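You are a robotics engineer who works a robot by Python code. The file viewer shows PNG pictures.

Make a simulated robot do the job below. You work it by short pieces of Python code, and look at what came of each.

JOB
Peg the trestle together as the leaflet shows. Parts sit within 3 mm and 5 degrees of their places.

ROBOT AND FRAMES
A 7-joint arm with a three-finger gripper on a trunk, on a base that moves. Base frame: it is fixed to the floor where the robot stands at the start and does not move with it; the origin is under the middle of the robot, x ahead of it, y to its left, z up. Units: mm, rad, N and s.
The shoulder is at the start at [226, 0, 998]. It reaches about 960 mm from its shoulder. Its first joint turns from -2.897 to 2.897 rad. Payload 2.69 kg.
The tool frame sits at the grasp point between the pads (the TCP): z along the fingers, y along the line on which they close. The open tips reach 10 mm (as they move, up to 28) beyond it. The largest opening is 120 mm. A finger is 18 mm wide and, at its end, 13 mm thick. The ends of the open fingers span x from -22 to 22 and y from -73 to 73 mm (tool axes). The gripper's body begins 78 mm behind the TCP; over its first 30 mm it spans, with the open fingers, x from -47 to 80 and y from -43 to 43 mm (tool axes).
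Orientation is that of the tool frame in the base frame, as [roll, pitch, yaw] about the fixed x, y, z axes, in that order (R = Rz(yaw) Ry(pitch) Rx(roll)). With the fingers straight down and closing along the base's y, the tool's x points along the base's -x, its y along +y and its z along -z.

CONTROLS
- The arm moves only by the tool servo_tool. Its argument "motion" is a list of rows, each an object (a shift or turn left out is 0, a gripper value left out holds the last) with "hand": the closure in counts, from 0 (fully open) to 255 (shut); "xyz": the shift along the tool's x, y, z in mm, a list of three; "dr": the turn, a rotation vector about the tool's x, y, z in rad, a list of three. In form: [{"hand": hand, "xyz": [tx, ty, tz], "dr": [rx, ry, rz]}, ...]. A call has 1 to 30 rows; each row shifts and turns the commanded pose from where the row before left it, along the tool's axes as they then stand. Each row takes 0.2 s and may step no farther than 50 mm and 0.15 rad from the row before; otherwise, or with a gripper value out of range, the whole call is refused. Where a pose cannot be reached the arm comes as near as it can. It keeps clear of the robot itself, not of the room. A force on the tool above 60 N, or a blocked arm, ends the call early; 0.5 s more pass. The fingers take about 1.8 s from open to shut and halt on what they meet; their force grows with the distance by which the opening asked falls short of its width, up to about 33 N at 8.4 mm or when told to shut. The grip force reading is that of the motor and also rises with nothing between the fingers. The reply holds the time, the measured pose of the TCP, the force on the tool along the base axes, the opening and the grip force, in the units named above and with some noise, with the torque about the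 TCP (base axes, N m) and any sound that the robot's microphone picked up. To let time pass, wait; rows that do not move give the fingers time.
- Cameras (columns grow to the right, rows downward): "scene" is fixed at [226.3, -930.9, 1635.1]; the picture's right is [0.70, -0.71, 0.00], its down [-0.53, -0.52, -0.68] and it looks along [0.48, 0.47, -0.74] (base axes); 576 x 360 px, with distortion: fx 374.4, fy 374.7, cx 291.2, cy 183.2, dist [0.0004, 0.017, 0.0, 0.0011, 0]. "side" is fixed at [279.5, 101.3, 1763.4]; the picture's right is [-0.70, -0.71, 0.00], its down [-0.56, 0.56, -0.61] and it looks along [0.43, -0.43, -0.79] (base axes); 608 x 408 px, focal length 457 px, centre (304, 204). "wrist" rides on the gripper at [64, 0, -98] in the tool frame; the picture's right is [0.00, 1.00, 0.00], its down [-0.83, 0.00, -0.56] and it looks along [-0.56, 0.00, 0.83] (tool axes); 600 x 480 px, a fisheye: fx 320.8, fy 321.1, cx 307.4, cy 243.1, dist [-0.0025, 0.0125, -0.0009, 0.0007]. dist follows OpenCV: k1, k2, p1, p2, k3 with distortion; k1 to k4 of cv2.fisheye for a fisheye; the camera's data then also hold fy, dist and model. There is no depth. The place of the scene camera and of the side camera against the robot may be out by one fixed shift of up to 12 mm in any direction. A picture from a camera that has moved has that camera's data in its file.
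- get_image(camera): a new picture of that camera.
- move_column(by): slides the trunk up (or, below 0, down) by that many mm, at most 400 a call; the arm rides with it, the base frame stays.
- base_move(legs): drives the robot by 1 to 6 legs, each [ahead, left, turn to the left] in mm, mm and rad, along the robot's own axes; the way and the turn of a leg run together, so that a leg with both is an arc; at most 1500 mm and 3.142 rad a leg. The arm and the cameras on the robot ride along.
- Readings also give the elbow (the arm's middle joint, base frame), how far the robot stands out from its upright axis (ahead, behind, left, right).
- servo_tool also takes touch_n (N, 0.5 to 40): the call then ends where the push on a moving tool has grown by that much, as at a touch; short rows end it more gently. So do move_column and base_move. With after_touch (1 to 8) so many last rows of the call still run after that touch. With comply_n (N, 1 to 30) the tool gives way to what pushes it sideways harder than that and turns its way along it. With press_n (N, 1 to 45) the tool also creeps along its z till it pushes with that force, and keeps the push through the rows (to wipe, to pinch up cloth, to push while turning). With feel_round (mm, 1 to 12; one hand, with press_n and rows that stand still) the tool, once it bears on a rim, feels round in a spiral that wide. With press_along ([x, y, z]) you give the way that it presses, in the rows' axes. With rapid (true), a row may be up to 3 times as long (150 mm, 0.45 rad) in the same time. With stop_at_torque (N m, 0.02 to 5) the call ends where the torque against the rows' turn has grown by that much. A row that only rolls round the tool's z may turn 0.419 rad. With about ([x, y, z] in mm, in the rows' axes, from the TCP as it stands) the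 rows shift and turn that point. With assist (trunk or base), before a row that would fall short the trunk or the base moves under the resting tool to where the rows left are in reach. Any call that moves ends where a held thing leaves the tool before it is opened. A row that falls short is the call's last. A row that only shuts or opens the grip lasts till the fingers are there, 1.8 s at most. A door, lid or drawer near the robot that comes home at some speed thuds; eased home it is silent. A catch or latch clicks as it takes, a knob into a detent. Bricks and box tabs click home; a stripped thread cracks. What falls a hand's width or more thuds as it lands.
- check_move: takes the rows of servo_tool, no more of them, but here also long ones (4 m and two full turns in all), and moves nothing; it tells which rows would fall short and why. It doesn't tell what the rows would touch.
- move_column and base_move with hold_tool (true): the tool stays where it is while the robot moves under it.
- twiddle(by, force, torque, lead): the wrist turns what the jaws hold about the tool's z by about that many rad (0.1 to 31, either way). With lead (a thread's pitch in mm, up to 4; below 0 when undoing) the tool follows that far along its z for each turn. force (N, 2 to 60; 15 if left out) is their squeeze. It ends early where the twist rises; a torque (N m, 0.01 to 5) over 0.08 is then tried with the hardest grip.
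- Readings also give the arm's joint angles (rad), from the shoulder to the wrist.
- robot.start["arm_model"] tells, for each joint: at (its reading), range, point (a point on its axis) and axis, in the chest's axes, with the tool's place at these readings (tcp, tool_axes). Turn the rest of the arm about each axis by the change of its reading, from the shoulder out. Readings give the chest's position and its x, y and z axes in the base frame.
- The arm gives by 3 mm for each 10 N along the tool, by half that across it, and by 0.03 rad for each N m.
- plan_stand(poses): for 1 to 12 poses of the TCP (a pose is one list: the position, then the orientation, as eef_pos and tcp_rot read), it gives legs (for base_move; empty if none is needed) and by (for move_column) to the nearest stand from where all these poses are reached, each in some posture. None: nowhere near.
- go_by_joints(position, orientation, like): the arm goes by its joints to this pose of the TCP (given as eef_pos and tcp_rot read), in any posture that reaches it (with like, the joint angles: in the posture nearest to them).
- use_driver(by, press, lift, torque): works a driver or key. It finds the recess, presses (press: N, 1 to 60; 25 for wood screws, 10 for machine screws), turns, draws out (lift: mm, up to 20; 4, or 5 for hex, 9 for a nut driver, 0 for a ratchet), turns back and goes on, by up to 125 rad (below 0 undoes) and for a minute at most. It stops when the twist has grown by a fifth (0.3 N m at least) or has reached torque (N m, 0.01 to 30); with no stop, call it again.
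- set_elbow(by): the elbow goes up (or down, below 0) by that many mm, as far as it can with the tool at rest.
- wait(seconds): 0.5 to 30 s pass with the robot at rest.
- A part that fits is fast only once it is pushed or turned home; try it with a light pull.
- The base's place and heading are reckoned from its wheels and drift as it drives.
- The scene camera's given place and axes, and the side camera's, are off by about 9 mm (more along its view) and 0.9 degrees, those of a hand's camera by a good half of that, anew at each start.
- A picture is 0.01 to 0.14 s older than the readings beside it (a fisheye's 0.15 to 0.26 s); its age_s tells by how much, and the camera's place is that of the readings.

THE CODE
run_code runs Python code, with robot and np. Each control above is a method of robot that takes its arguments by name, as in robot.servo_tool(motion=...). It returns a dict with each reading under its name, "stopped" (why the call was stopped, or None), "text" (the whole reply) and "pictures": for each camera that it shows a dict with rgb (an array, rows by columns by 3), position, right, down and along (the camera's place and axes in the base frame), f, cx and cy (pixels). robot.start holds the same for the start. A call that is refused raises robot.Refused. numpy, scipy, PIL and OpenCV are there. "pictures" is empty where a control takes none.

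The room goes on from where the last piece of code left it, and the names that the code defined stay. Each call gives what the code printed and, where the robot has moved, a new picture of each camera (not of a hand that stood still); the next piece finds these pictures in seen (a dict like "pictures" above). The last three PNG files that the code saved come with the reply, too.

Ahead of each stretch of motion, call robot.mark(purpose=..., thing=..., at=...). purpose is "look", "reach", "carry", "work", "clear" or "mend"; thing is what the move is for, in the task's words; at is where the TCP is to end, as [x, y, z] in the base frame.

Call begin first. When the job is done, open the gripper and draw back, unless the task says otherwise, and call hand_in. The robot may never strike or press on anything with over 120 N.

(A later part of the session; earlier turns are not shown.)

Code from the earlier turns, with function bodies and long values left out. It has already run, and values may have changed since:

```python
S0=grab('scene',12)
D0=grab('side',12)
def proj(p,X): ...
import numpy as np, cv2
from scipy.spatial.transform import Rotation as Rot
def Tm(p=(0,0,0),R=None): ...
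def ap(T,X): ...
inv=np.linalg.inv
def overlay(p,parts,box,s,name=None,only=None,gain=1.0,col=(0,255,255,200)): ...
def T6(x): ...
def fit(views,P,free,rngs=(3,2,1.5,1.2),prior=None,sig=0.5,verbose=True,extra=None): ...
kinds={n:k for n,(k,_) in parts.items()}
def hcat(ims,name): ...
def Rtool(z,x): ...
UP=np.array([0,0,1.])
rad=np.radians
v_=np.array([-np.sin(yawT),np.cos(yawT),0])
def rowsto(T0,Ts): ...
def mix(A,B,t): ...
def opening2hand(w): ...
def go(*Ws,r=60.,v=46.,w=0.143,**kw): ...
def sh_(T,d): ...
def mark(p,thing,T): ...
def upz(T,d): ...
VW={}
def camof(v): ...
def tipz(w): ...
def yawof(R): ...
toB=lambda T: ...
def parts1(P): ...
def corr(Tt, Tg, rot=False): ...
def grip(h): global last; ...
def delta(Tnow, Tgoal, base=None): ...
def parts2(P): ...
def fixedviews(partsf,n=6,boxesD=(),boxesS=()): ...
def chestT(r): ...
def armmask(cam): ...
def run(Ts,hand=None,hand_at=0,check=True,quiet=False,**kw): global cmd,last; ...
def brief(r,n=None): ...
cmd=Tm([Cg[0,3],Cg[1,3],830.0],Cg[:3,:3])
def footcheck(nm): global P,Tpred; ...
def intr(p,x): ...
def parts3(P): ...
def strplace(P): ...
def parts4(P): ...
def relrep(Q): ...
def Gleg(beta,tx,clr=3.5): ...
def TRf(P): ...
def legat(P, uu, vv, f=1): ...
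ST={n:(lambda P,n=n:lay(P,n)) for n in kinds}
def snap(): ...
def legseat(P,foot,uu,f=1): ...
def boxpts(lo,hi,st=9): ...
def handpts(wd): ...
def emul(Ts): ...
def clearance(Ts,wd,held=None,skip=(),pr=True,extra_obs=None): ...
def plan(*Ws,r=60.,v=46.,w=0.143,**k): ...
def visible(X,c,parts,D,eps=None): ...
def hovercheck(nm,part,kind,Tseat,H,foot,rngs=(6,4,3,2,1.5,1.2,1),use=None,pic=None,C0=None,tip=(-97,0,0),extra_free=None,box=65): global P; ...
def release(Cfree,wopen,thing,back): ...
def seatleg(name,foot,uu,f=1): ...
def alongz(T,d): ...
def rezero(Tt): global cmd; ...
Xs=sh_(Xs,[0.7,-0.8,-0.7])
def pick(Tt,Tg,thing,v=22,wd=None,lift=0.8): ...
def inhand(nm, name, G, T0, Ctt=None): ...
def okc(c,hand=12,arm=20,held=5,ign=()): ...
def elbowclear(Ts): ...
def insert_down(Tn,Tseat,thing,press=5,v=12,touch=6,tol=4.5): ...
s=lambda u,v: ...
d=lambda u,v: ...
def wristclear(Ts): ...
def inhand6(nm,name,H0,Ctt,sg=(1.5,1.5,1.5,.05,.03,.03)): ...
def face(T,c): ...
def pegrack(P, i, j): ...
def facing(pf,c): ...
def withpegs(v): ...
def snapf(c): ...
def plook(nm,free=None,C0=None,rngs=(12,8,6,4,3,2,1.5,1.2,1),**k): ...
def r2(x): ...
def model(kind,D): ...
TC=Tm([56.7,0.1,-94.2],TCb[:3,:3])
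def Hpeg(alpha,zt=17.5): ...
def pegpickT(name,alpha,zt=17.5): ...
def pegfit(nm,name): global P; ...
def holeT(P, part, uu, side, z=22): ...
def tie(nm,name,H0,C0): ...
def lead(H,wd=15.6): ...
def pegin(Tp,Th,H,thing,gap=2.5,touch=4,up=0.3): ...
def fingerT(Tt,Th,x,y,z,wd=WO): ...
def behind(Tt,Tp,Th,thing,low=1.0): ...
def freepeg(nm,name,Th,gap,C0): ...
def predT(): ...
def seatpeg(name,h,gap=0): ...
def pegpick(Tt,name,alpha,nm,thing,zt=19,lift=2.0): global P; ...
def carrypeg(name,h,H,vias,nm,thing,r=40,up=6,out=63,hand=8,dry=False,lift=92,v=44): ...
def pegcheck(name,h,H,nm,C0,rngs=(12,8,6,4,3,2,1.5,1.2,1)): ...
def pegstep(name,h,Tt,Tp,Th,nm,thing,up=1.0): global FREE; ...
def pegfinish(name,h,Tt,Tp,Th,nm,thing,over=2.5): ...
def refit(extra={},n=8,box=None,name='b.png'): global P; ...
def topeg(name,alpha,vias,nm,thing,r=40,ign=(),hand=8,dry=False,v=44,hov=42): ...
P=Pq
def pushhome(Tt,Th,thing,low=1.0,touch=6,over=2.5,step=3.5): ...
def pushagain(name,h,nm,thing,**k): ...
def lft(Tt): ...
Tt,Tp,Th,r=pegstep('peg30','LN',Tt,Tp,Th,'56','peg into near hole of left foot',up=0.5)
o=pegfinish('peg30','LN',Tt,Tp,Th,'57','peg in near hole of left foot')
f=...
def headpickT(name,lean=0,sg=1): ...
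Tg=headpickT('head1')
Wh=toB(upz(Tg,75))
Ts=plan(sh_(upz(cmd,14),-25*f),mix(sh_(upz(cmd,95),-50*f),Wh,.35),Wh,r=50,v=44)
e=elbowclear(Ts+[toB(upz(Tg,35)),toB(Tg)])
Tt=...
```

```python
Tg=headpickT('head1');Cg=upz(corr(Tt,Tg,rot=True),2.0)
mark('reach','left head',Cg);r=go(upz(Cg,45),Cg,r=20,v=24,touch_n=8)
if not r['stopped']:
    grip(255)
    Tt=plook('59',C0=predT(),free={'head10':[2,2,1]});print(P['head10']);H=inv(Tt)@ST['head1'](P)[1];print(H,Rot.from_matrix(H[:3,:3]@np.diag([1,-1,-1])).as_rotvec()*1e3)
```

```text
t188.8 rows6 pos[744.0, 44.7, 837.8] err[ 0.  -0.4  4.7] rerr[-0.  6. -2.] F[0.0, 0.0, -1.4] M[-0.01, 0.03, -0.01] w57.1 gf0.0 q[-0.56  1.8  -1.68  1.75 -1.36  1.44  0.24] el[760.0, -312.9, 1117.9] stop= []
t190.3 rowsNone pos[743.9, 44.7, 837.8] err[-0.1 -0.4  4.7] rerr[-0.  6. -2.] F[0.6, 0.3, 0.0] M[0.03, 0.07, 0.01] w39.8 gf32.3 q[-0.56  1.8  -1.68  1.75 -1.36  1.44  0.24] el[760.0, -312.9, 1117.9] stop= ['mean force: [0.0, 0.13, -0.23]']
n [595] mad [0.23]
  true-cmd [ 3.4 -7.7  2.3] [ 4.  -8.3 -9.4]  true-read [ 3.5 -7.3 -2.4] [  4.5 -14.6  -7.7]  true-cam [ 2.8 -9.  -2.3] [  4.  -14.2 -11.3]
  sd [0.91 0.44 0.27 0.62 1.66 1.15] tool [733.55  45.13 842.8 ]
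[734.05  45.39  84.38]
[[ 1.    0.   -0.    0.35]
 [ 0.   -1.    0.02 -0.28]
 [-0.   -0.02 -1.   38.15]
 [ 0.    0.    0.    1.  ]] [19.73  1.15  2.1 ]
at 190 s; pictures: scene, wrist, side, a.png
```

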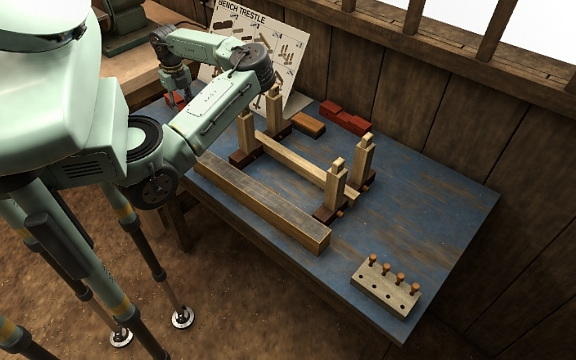

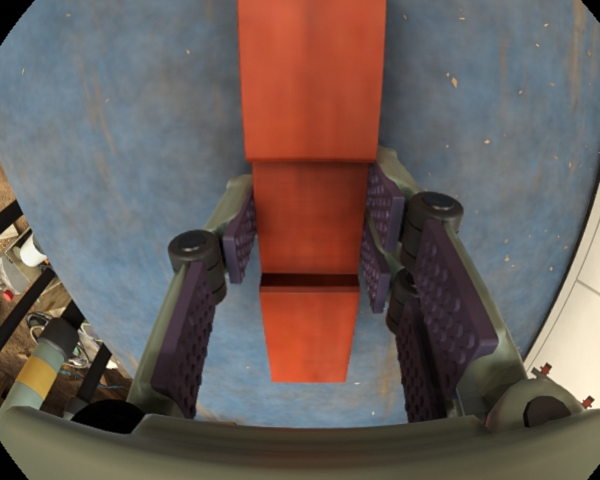

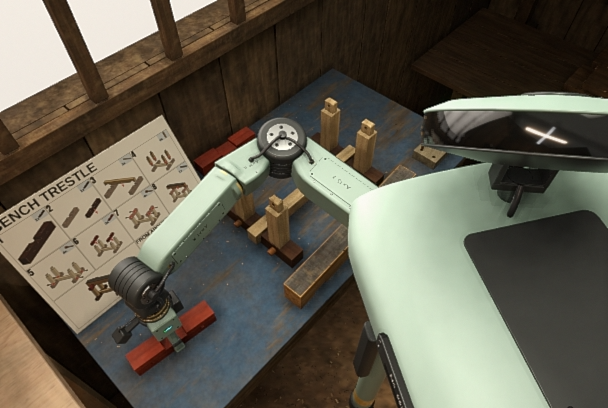

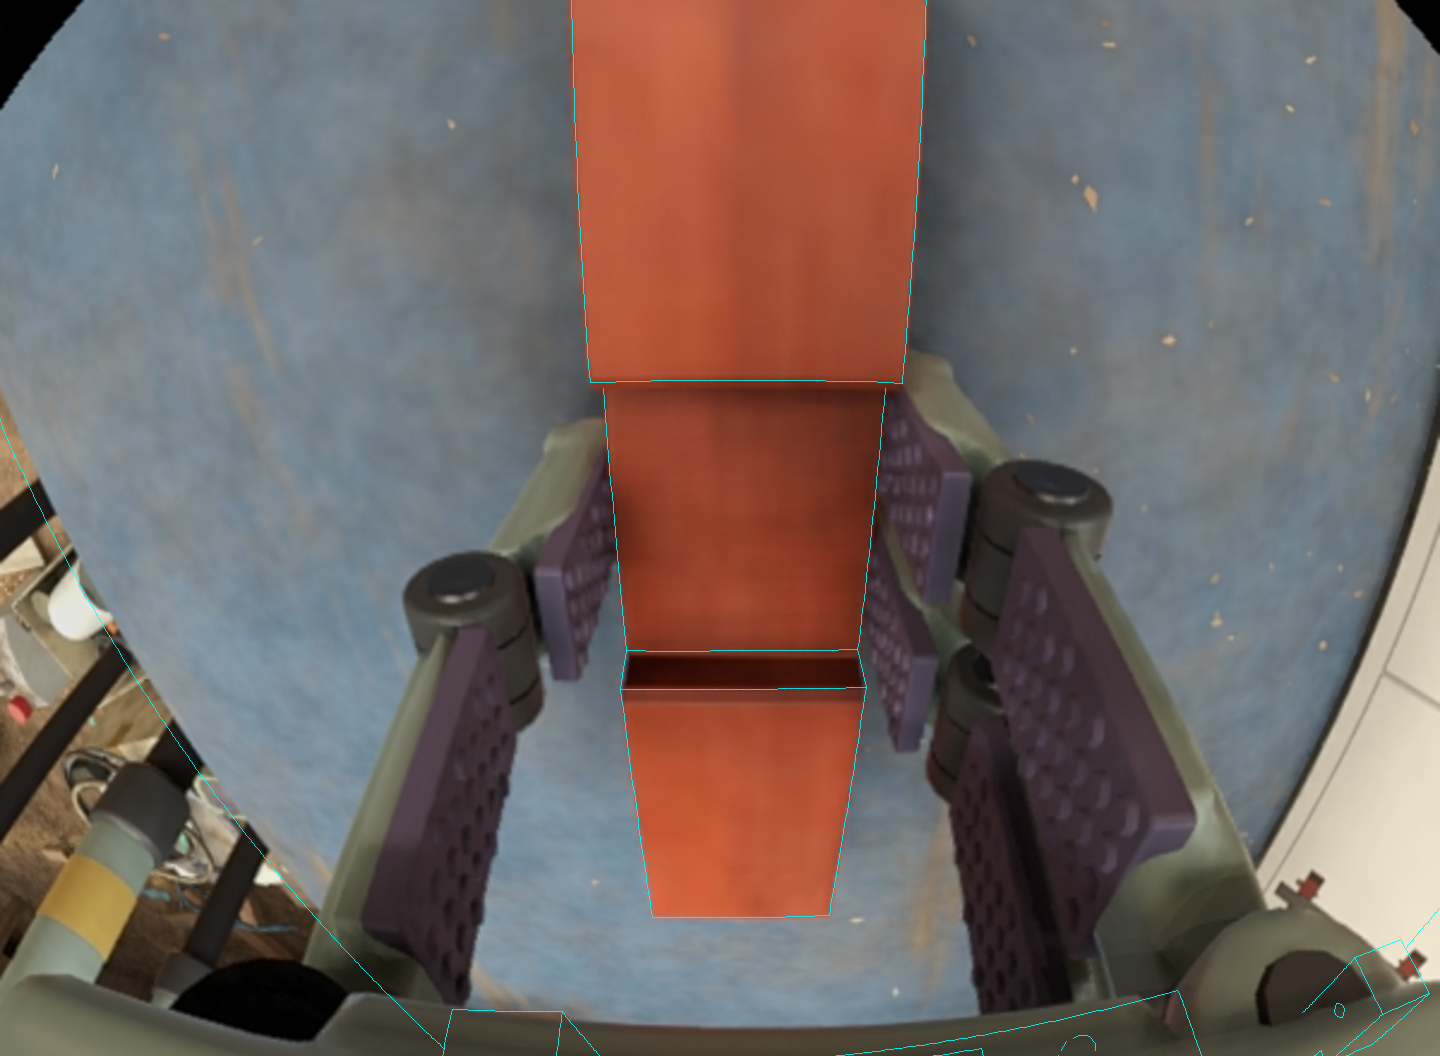

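```python
def heldfit(nm,name,H0,sg):
    global P
    v=dict(VW[nm]);C=camof(VW[nm]);key='h'+nm;P[key]=np.zeros(6);Hc=inv(TC)@H0;kind=kinds[name]
    f_=lambda P:(kind,C@Hc@T6(P[key]));v['parts']=lambda P:{name:f_(P)};v['use']=None
    P=fit([v],P,{key:list(sg)},rngs=(4,3,2,1.5,1.2,1),verbose=False);print(P[key]*[1,1,1,1e3,1e3,1e3],fit.sd[key]*[1,1,1,1e3,1e3,1e3])
    return H0@T6(P[key])
H=heldfit('59','head1',Tm([0.3,0,37.5],np.diag([1.,-1,-1])),(1.5,.5,1.5,.003,.005,.005));print(H)
def headseat(P,foot):
    F=ST[foot](P)[1];return F@Tm([0,0,170])
Tseat=headseat(P,'footL')
for l in('leg1','leg2'):print(l,ap(inv(Tseat)@ST[l](P)[1],[97,0,0]))
Wh=toB(upz(Tseat,32+14)@inv(H))
W1=upz(cmd,90);W2=toB(sh_(upz(Tseat,32+50),90*v_)@inv(H));W2=Tm(W2[:3,3],mix(cmd,W2,.8)[:3,:3])
W3=upz(Wh,36)
Ts=plan(W1,Tm(toB(Tm([745,-60,1085]))[:3,3],mix(cmd,Wh,.45)[:3,:3]),W3,Wh,r=60,v=42)
c=clearance(Ts,40,held=('head',H),skip=('head1','pegs'));print(elbowclear(Ts),wristclear(Ts))
print(robot.check_move(motion=rowsto(cmd,Ts+[upz(Wh,-50)]))['text'])
for t in Ts:print((Xs@t@H)[:3,3].round(0),end=' ')
```

```text
[-0.01 -0.23 -0.64  5.06  1.12 -2.29] [0.04 0.06 0.05 1.87 0.62 0.3 ]
[[ 1.    0.    0.    0.29]
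 [ 0.   -1.    0.01  0.23]
 [ 0.   -0.01 -1.   38.14]
 [ 0.    0.    0.    1.  ]]
leg1 [-59.65  -0.39  31.93]
leg2 [59.29  0.07 31.97]
rows 16 {'held-table': (2.9, 0), 'hand-table': (14.7, 0), 'held-leg2': (15.9, 15), 'held-leg1': (16.0, 15)} lim [2.31 0.16 0.9  0.66 1.5  0.15 1.87] qend [ 0.32  1.96 -1.16  1.9  -1.06  1.8   1.13]
(58, 'leg1', array([ 750., -304., 1129.])) {'wall': (265, 14), 'sill': (279, 15), 'leaflet': (228, 0), 'prop': (273, 0)}
every row is in reach
[731.  53. 814.] [731.  53. 840.] [731.  48. 878.] [733.  34. 915.] [736.  12. 948.] [739. -11. 979.] [ 742.  -34. 1011.] [ 747.  -61. 1035.] [ 754.  -91. 1047.] [ 763. -126. 1050.] [ 772. -160. 1052.] [ 781. -195. 1053.] [ 790. -229. 1054.] [ 797. -256. 1046.] [ 799. -265. 1029.] [ 799. -265. 1021.]
at 190 s; pictures: scene, wrist, side
```

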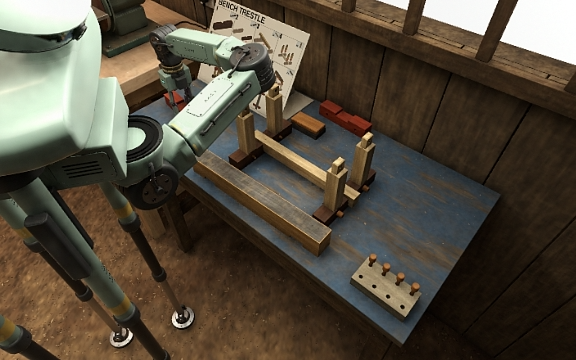

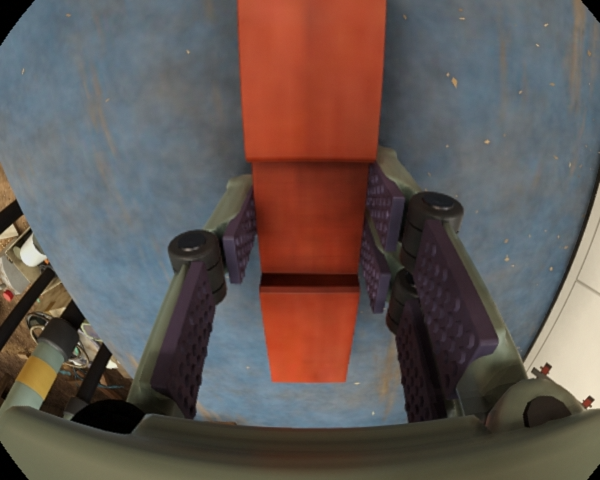

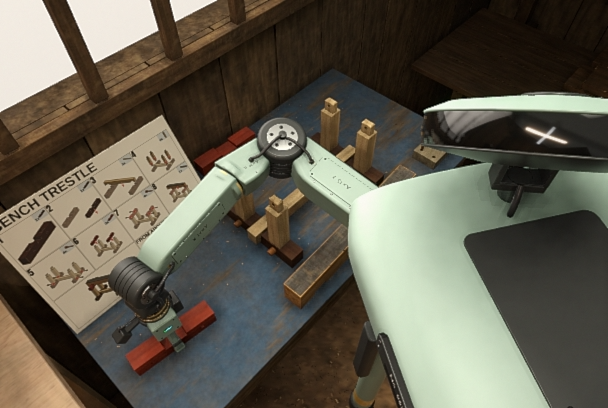

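```python
W3=upz(Wh,28)
Ts=plan(W1,Tm(toB(Tm([745,-60,1075]))[:3,3],mix(cmd,Wh,.45)[:3,:3]),W3,Wh,r=60,v=42)
c=clearance(Ts,40,held=('head',H),skip=('head1','pegs'))
def headcheck(nm,name,foot,H,legs,C0=None,rngs=(10,7,5,3,2,1.5,1.2,1)):
    global P
    key='h'+nm;P[key]=np.zeros(6);P['v'+nm]=np.zeros(6);C0=Xs@cmd@TC if C0 is None else C0;Hc=inv(TC)@H
    ST[name]=lambda P:('head',C0@T6(P['v'+nm])@Hc@T6(P[key]))
    Tt=plook(nm,C0=C0,free={key:[.5,.3,.5,.002,.005,.005]},rngs=rngs);print('slip',P[key]*[1,1,1,1e3,1e3,1e3])
    Tw=ST[name](P)[1];Tseat=headseat(P,foot)
    def rep(T,P):
        E=inv(Tseat)@T;return np.r_[E[:3,3],Rot.from_matrix(E[:3,:3]).as_rotvec()*1e3].round(1),[ap(inv(T)@ST[l](P)[1],[97,0,0]).round(1) for l in legs]
    print('wrist',rep(Tw,P))
    pf=snap();fS,fD=fixedviews(pf,n=8);fS['parts']=facing(pf,S0['position']);fD['parts']=facing(pf,D0['position'])
    Pq=fit([fS,fD],P,{key:[3,3,3,.01,.02,.02],**{'s'+l:[.3,.3,.1,.01,.01,.01] for l in legs}},rngs=(2,1.5,1,1),verbose=False);Tq=ST[name](Pq)[1];print('fixed',rep(Tq,Pq),fit.sd[key]*[1,1,1,1e3,1e3,1e3])
    ims=[]
    for f_ in(fS,fD):
        cam=f_['cam'](P);u=proj(cam,Tw[:3,3]-[0,0,10])[0].astype(int);b=55;ims.append(overlay(cam,f_['parts'](Pq),(max(0,u[0]-b),max(0,u[1]-b),u[0]+b,u[1]+b),360/b,gain=1.3))
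    hcat(ims,'b.png');return Tt,Tw,Tq,Pq
if okc(c):
    mark('carry','left head onto left legs',Wh);run(Ts)
    Tt,Tw,Tq,Pq=headcheck('60','head1','footL',H,('leg1','leg2'))
```

```text
rows 15 {'held-table': (3.4, 0), 'hand-table': (15.2, 0), 'held-leg2': (15.9, 14), 'held-leg1': (16.0, 14)} lim [2.31 0.17 0.9  0.66 1.51 0.16 1.87] qend [ 0.32  1.96 -1.16  1.9  -1.06  1.8   1.13]
t193.7 rows15 pos[811.8, -274.5, 1054.8] err[ 3.6 -1.1  3.4] rerr[ 4.  4. -1.] F[-0.5, 0.3, -0.9] M[-0.01, -0.01, -0.01] w39.8 gf32.6 q[ 0.33  1.99 -1.17  1.88 -1.04  1.79  1.11] el[638.3, -577.1, 1198.6] stop= []
n [1225] mad [0.18]
  true-cmd [2.  0.7 4.3] [4.5 6.  5.2]  true-read [-1.6  1.7  0.9] [0.2 1.6 6.1]  true-cam [-0.3  0.5  0.9] [1.5 1.6 0.2]
  sd [0.35 0.3  0.15 0.78 0.6  0.33] tool [ 801.   -264.05 1063.14]
slip [ 0.09  0.11  0.02  1.05 -1.96 -0.15]
wrist (array([ 1.9,  0.9, 50.4,  5.8,  3.8,  5.1]), [array([-61.5,  -1.1, -18.7]), array([ 57.5,  -1.2, -18.2])])
fixed (array([ 1.7, -0.7, 47.9,  0.7, -7. ,  5.4]), [array([-61.8,   1.2, -15.5]), array([ 57.7,   0.9, -16.3])]) [0.32 0.29 0.39 6.35 4.75 3.25]
at 194 s; pictures: scene, wrist, side, a.png, b.png
```

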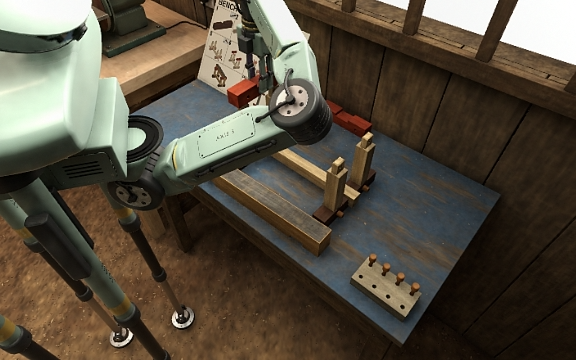

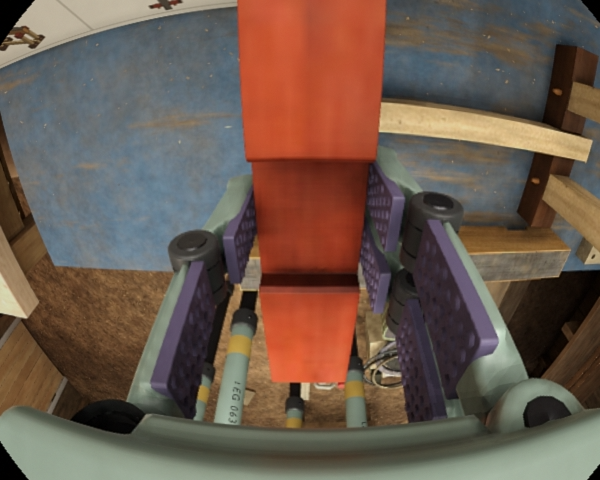

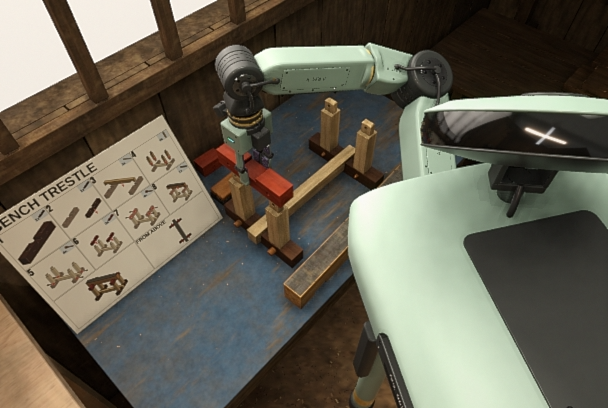

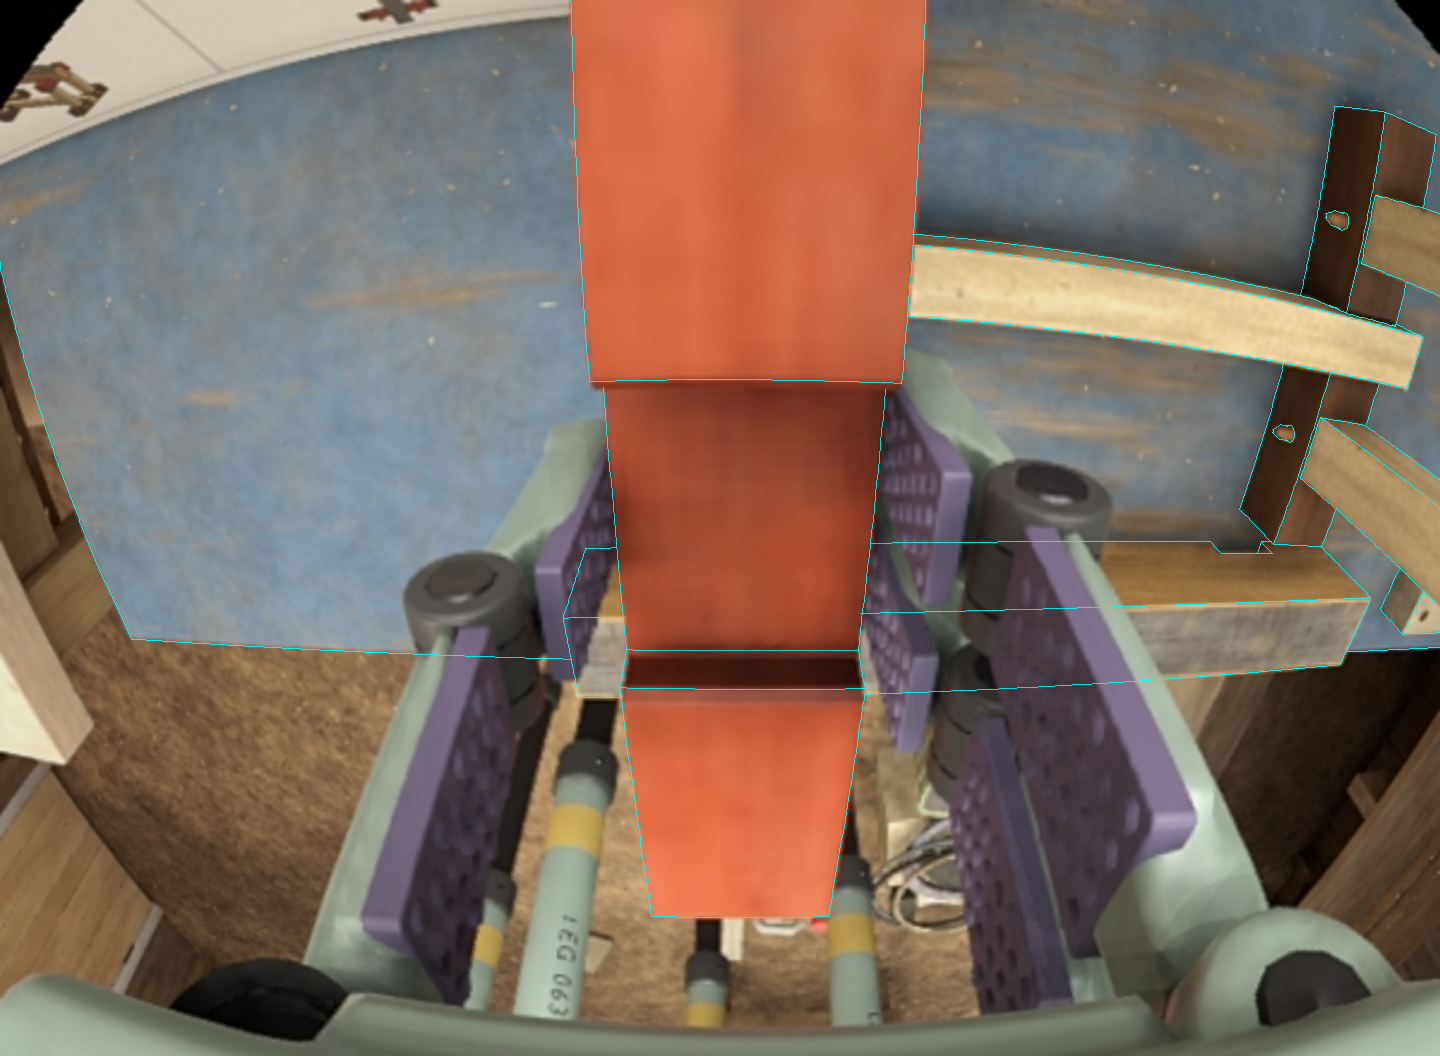

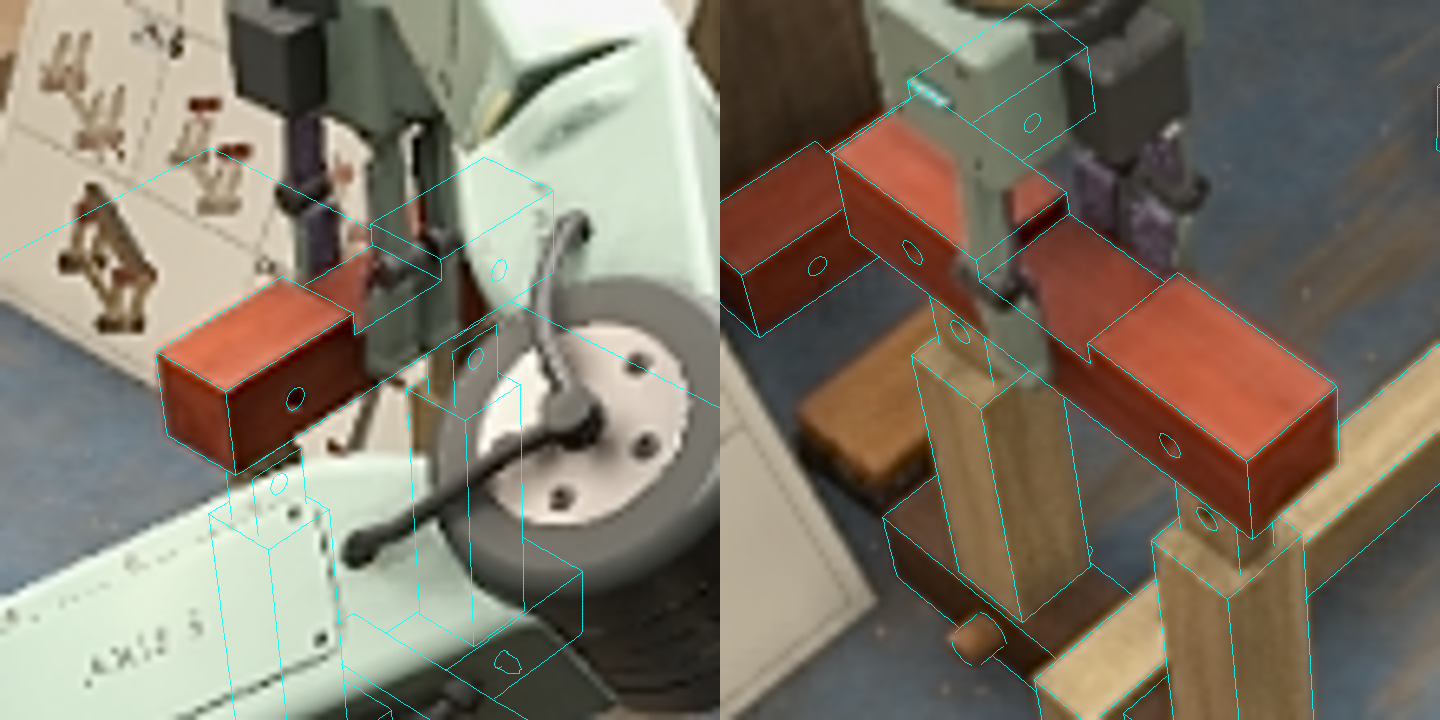

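```python
Tn=mix(Tw,Tq,.45);Tn=Tm(Tn[:3,3],mix(Tw,Tq,.25)[:3,:3]);Tseat=headseat(P,'footL')@Tm([-.2,-.1,0])
Cfree,left=insert_down(Tn,Tseat,'left head onto left legs',press=5,v=10,touch=6,tol=4.5)
Tt,Tw,Tq,Pq=headcheck('61','head1','footL',H,('leg1','leg2'),C0=predT())
```

```text
t195.4 rows8 pos[808.9, -274.7, 1037.1] err[ 2.7 -1.2  0. ] rerr[7. 7. 0.] F[-0.4, 0.6, -2.4] M[0.0, 0.0, 0.01] w39.8 gf32.4 q[ 0.34  1.97 -1.19  1.92 -1.06  1.76  1.13] el[636.9, -580.8, 1191.0] stop=stopped in row 4: the force on the tool changed by as much as was asked; the commanded pose now lies on the ro []
left 35.0
n [1182] mad [0.18]
  true-cmd [ 2.6  0.5 -2.2] [ 7.1  6.  -1.3]  true-read [-0.1  1.7 -2.2] [ 0.3 -1.5 -1.6]  true-cam [ 0.4  0.3 -3.4] [ 0.2 -0.6 -2.2]
  sd [0.34 0.29 0.14 0.79 0.6  0.31] tool [ 799.58 -264.35 1042.32]
slip [ 0.04  0.1   0.    1.2  -1.24  0.03]
wrist (array([ 0.4,  0.5, 29.5,  4. ,  3.4, -6.4]), [array([-60.1,  -1.3,   2.2]), array([58.8, -0.1,  2.6])])
fixed (array([-0.4, -0.8, 29.9,  1.7, -4.4, -4.6]), [array([-59.6,   0.6,   2.3]), array([59.6,  1.8,  1.8])]) [0.37 0.3  0.45 6.74 5.21 3.25]
at 195 s; pictures: scene, wrist, side, a.png, b.png
```

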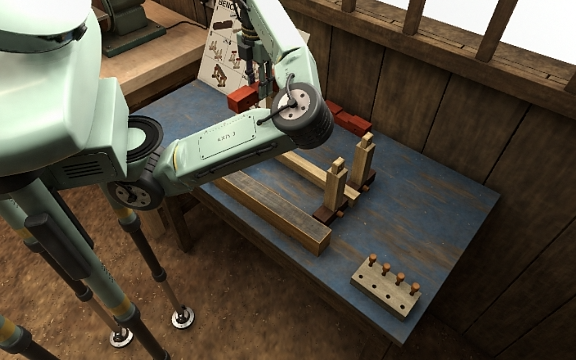

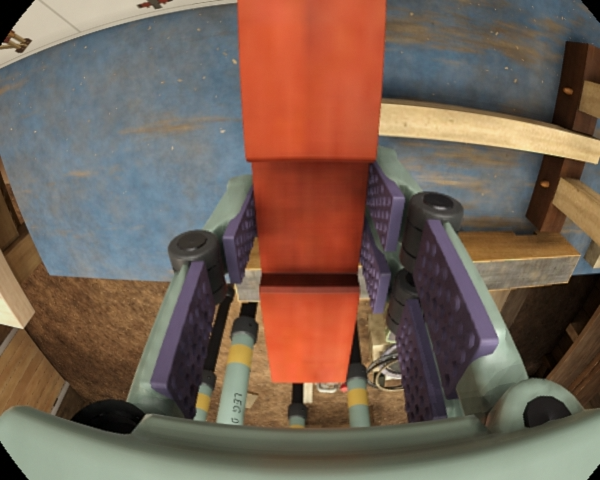

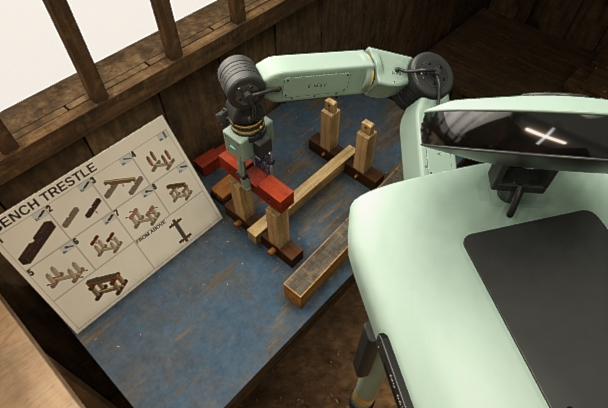

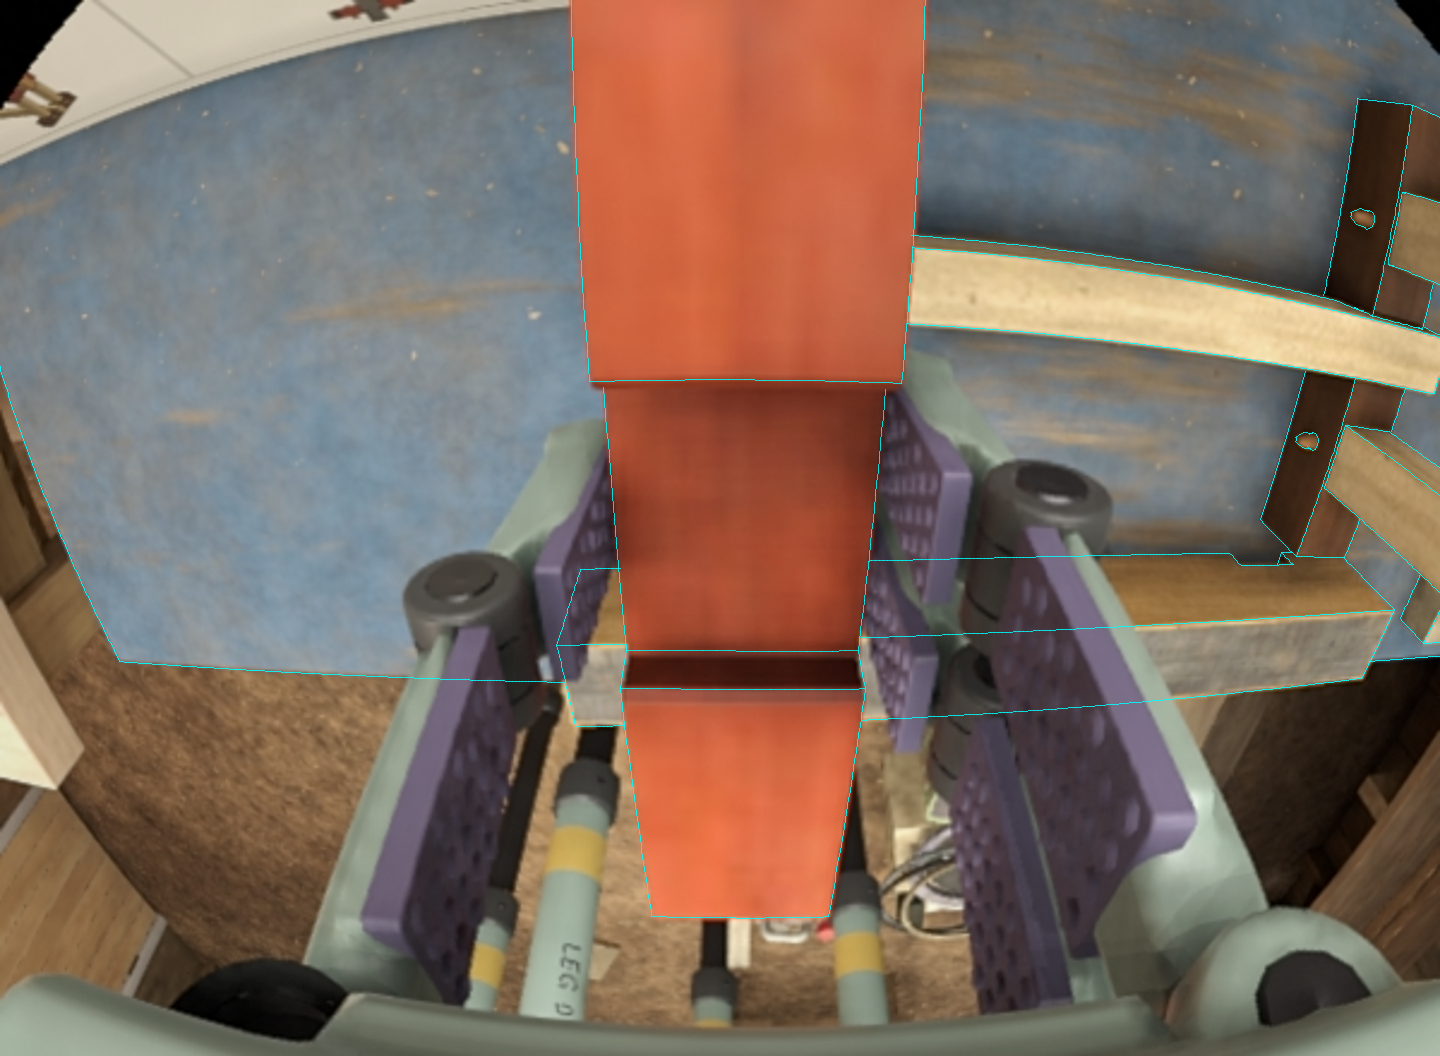

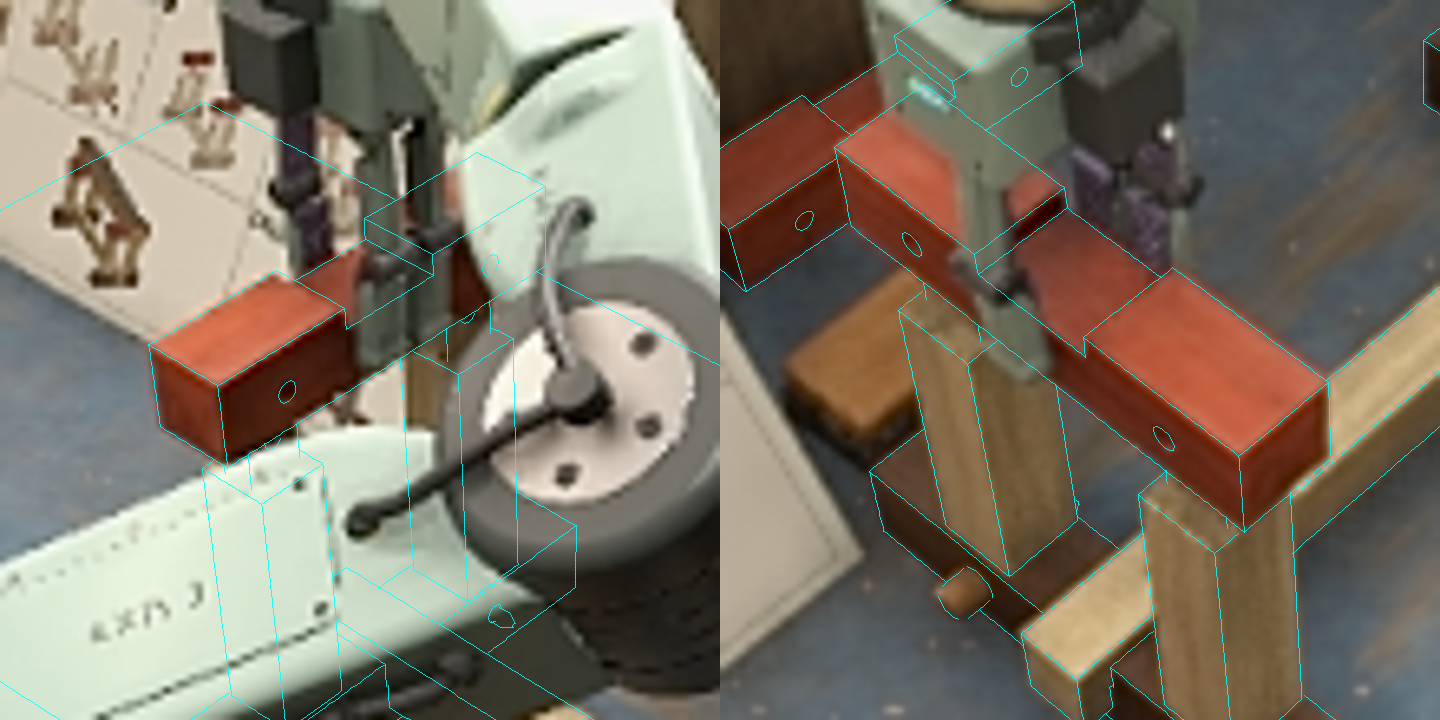

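```python
Tn=mix(Tw,Tq,.45);Tn=Tm(Tn[:3,3],mix(Tw,Tq,.25)[:3,:3]);Tseat=headseat(P,'footL')@Tm([-.1,.1,0])
Cs=delta(Tn,Tseat);h=Tn[2,3]-Tseat[2,3];print(h,Cs[:3,3]-cmd[:3,3])
mark('work','left head onto left legs',Cs)
zs=[h-.5,h-2,h-3.5,h-5.5,h-8]+list(np.arange(h-12,3,-4.5))+[2,0,-1.5,-3]
r=run([upz(Cs,z) for z in zs],touch_n=13);print('left',cmd[2,3]-Cs[2,3])
Tt,Tw,Tq,Pq=headcheck('62','head1','footL',H,('leg1','leg2'),C0=predT())
```

```text
29.680192610406834 [ -0.25   0.26 -29.69]
t198.2 rows13 pos[808.6, -274.1, 1006.9] err[ 2.7 -0.9  2.5] rerr[ 2.  9. -4.] F[1.4, 0.2, 4.0] M[0.12, 0.11, -0.04] w39.8 gf32.7 q[ 0.34  1.94 -1.24  1.97 -1.1   1.72  1.13] el[640.3, -584.6, 1179.2] stop= []
left -3.0
n [1118] mad [0.19]
  true-cmd [ 3.2 -0.3  0.8] [-0.6  9.2  0.2]  true-read [ 0.5  0.5 -1.6] [-2.6  0.5  3.8]  true-cam [ 1.4 -1.3 -2.1] [-2.7 -0.9 -1.9]
  sd [0.34 0.27 0.15 0.8  0.66 0.3 ] tool [ 799.89 -264.96 1012.68]
slip [ 0.04  0.08 -0.    0.58 -1.01 -0.17]
wrist (array([ 0.7, -0.5, -0.1, -7.6,  5.6,  0.8]), [array([-60.5,  -0.1,  31.7]), array([58.4,  0.3, 32.4])])
fixed (array([ -0. ,  -0.6,   0.4, -10.4,  -1.2,   2.9]), [array([-59.8,   0.3,  31.6]), array([59.4,  0.4, 31.5])]) [0.44 0.32 0.56 6.87 6.19 3.52]
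at 198 s; pictures: scene, wrist, side, a.png, b.png
```

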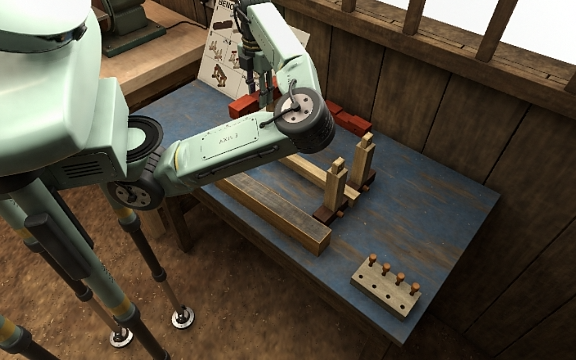

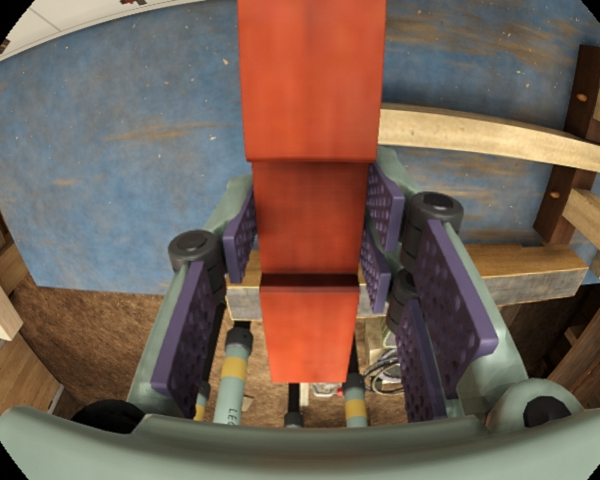

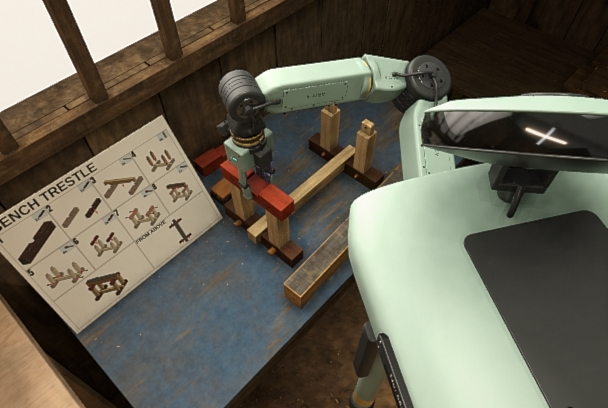

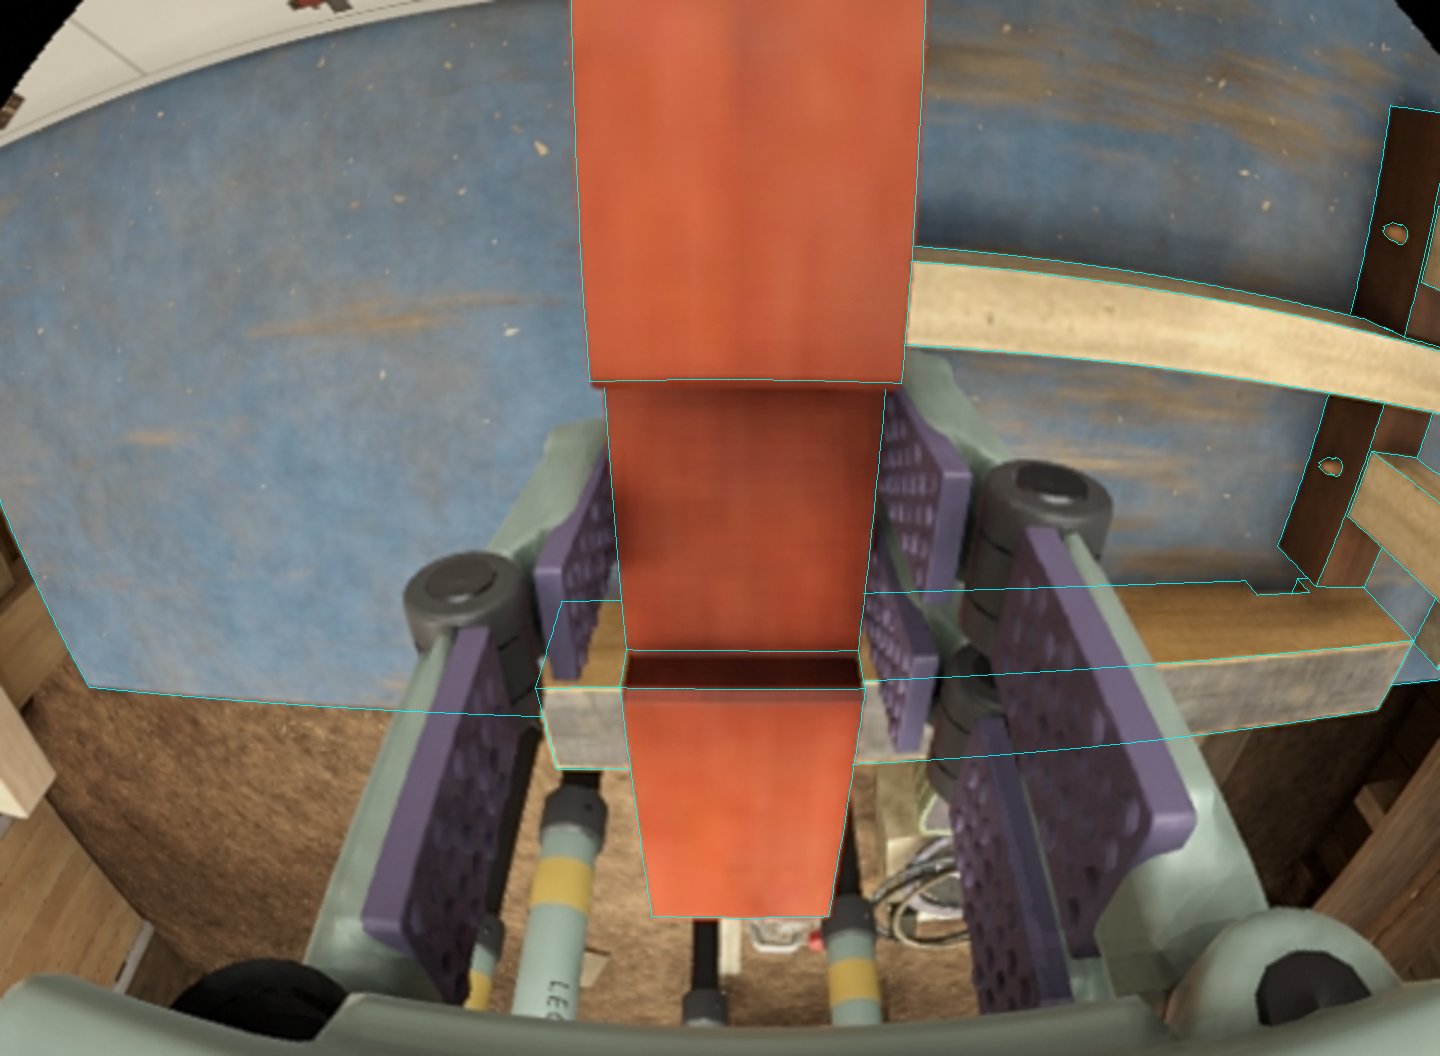

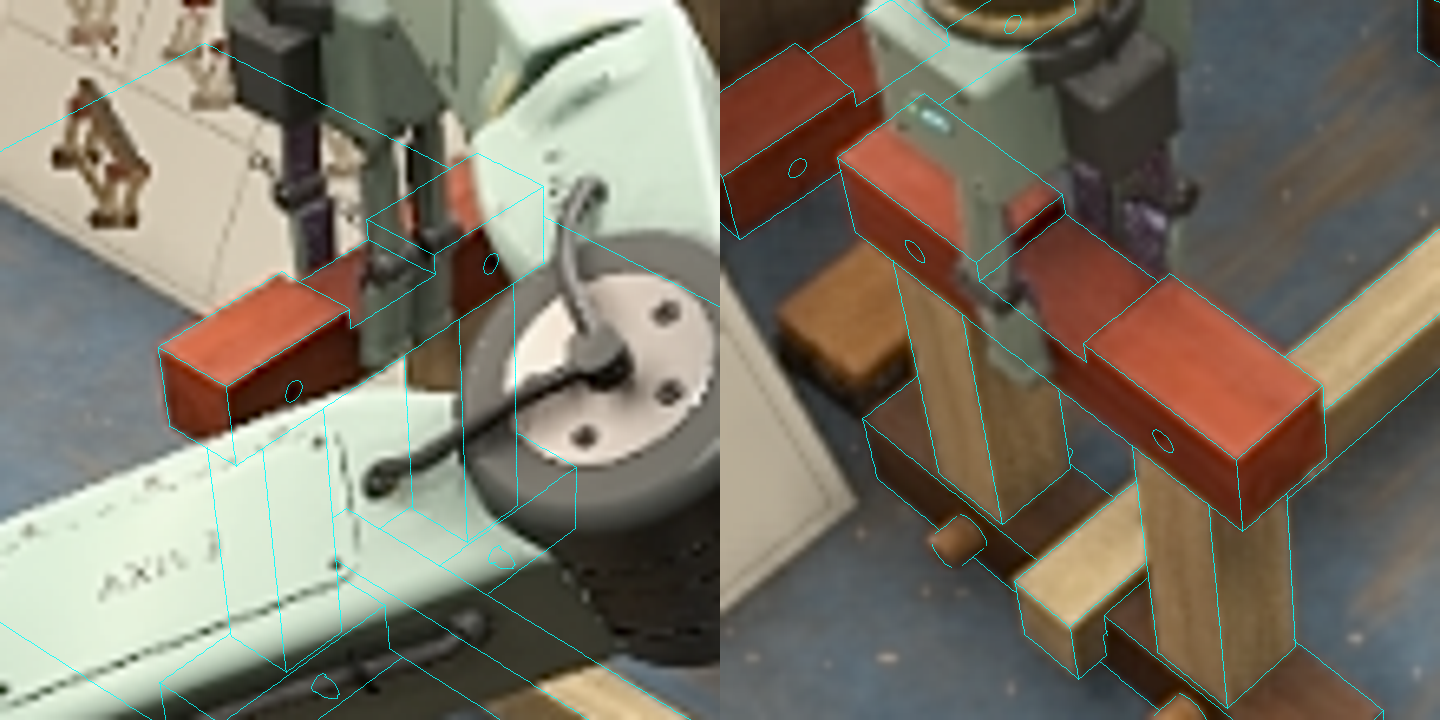

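```python
C_=cmd.copy();mark('work','left head home',C_)
r=run([upz(C_,-2),upz(C_,-3.5),upz(C_,-3.5),upz(C_,-3.5)],check=False)
Cfree=upz(C_,2.5)
P['shead1']=np.zeros(6);ST['head1']=lambda P:('head',headseat(P,'footL')@T6(P['shead1']))
def head2T(lean):
    T0=headpickT('head2');piv=ap(ST['head2'](P)[1],[0,0,20])
    R=Rot.from_rotvec(-T0[:3,0]*rad(lean)).as_matrix()
    return Tm(piv+R@(T0[:3,3]-piv),R@T0[:3,:3])
cmd0=cmd.copy()
for lean in (3,5,7):
    Tg=head2T(lean);print(lean,Tg[:3,2],Tg[:3,3])
    Wh=toB(alongz(Tg,-62))
    Ts=plan(upz(cmd,70),Tm(toB(Tm([985,-350,1050]))[:3,3],mix(cmd,Wh,.7)[:3,:3]),toB(alongz(Tg,-120)),Wh,r=60,v=44)
    T2=Ts+[toB(alongz(Tg,-30)),toB(Tg)]
    c=clearance(T2,52,skip=('pegs',));print(elbowclear(T2),wristclear(T2))
    print(robot.check_move(motion=rowsto(cmd,T2))['text'])
```

```text
t199.1 rows4 pos[808.5, -274.1, 1006.8] err[ 2.6 -0.9  5.9] rerr[ 4.  9. -4.] F[1.7, -0.3, 11.6] M[0.14, 0.14, -0.04] w39.8 gf33.1 q[ 0.34  1.94 -1.24  1.97 -1.1   1.72  1.13] el[639.5, -584.4, 1178.8] stop= ['mean force: [1.13, 0.35, 12.09]']
3 [ 0.05 -0.   -1.  ] [1077.04 -373.35  839.35]
rows 18 {'arm-sill': (-7.6, 17), 'hand-sill': (1.2, 13), 'hand-wall': (3.1, 17), 'hand-head2': (5.4, 17), 'hand-head1': (5.5, 0), 'hand-table': (7.5, 17), 'arm-wall': (10.3, 17), 'hand-leg1': (23.8, 0), 'arm-leg4': (41.3, 17)} lim [2.52 0.18 0.96 0.59 1.34 0.17 1.85] qend [ 0.    1.64 -1.6   1.   -1.52  1.53 -1.12]
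(28, 'leg4', array([ 725., -498., 1069.])) {'wall': (5, 17), 'sill': (-12, 16), 'leaflet': (99, 17), 'prop': (98, 17)}
every row is in reach
5 [ 0.09 -0.   -1.  ] [1076.53 -373.35  839.31]
rows 18 {'arm-sill': (1.1, 17), 'hand-wall': (4.3, 17), 'hand-head2': (5.0, 17), 'hand-head1': (5.5, 0), 'hand-table': (6.1, 17), 'hand-sill': (9.4, 13), 'arm-wall': (19.0, 17), 'hand-leg1': (23.8, 0), 'arm-leg4': (32.5, 17)} lim [2.52 0.18 0.98 0.59 1.31 0.17 1.85] qend [ 0.03  1.63 -1.58  1.06 -1.55  1.51 -1.09]
(19, 'leg4', array([ 721., -508., 1066.])) {'wall': (13, 17), 'sill': (-5, 17), 'leaflet': (97, 17), 'prop': (97, 17)}
every row is in reach
7 [ 0.12 -0.   -0.99] [1076.02 -373.35  839.26]
rows 18 {'hand-head2': (4.5, 17), 'hand-table': (4.8, 17), 'hand-head1': (5.5, 0), 'hand-wall': (5.7, 17), 'arm-sill': (9.7, 17), 'hand-sill': (17.0, 14), 'hand-leg1': (23.8, 0), 'arm-leg4': (25.5, 17), 'arm-wall': (27.7, 17)} lim [2.52 0.18 0.99 0.59 1.28 0.17 1.85] qend [ 0.06  1.62 -1.57  1.12 -1.58  1.49 -1.06]
(12, 'leg4', array([ 716., -517., 1063.])) {'wall': (21, 17), 'sill': (3, 17), 'leaflet': (96, 17), 'prop': (96, 17)}
every row is in reach
at 199 s; pictures: scene, wrist, side
```

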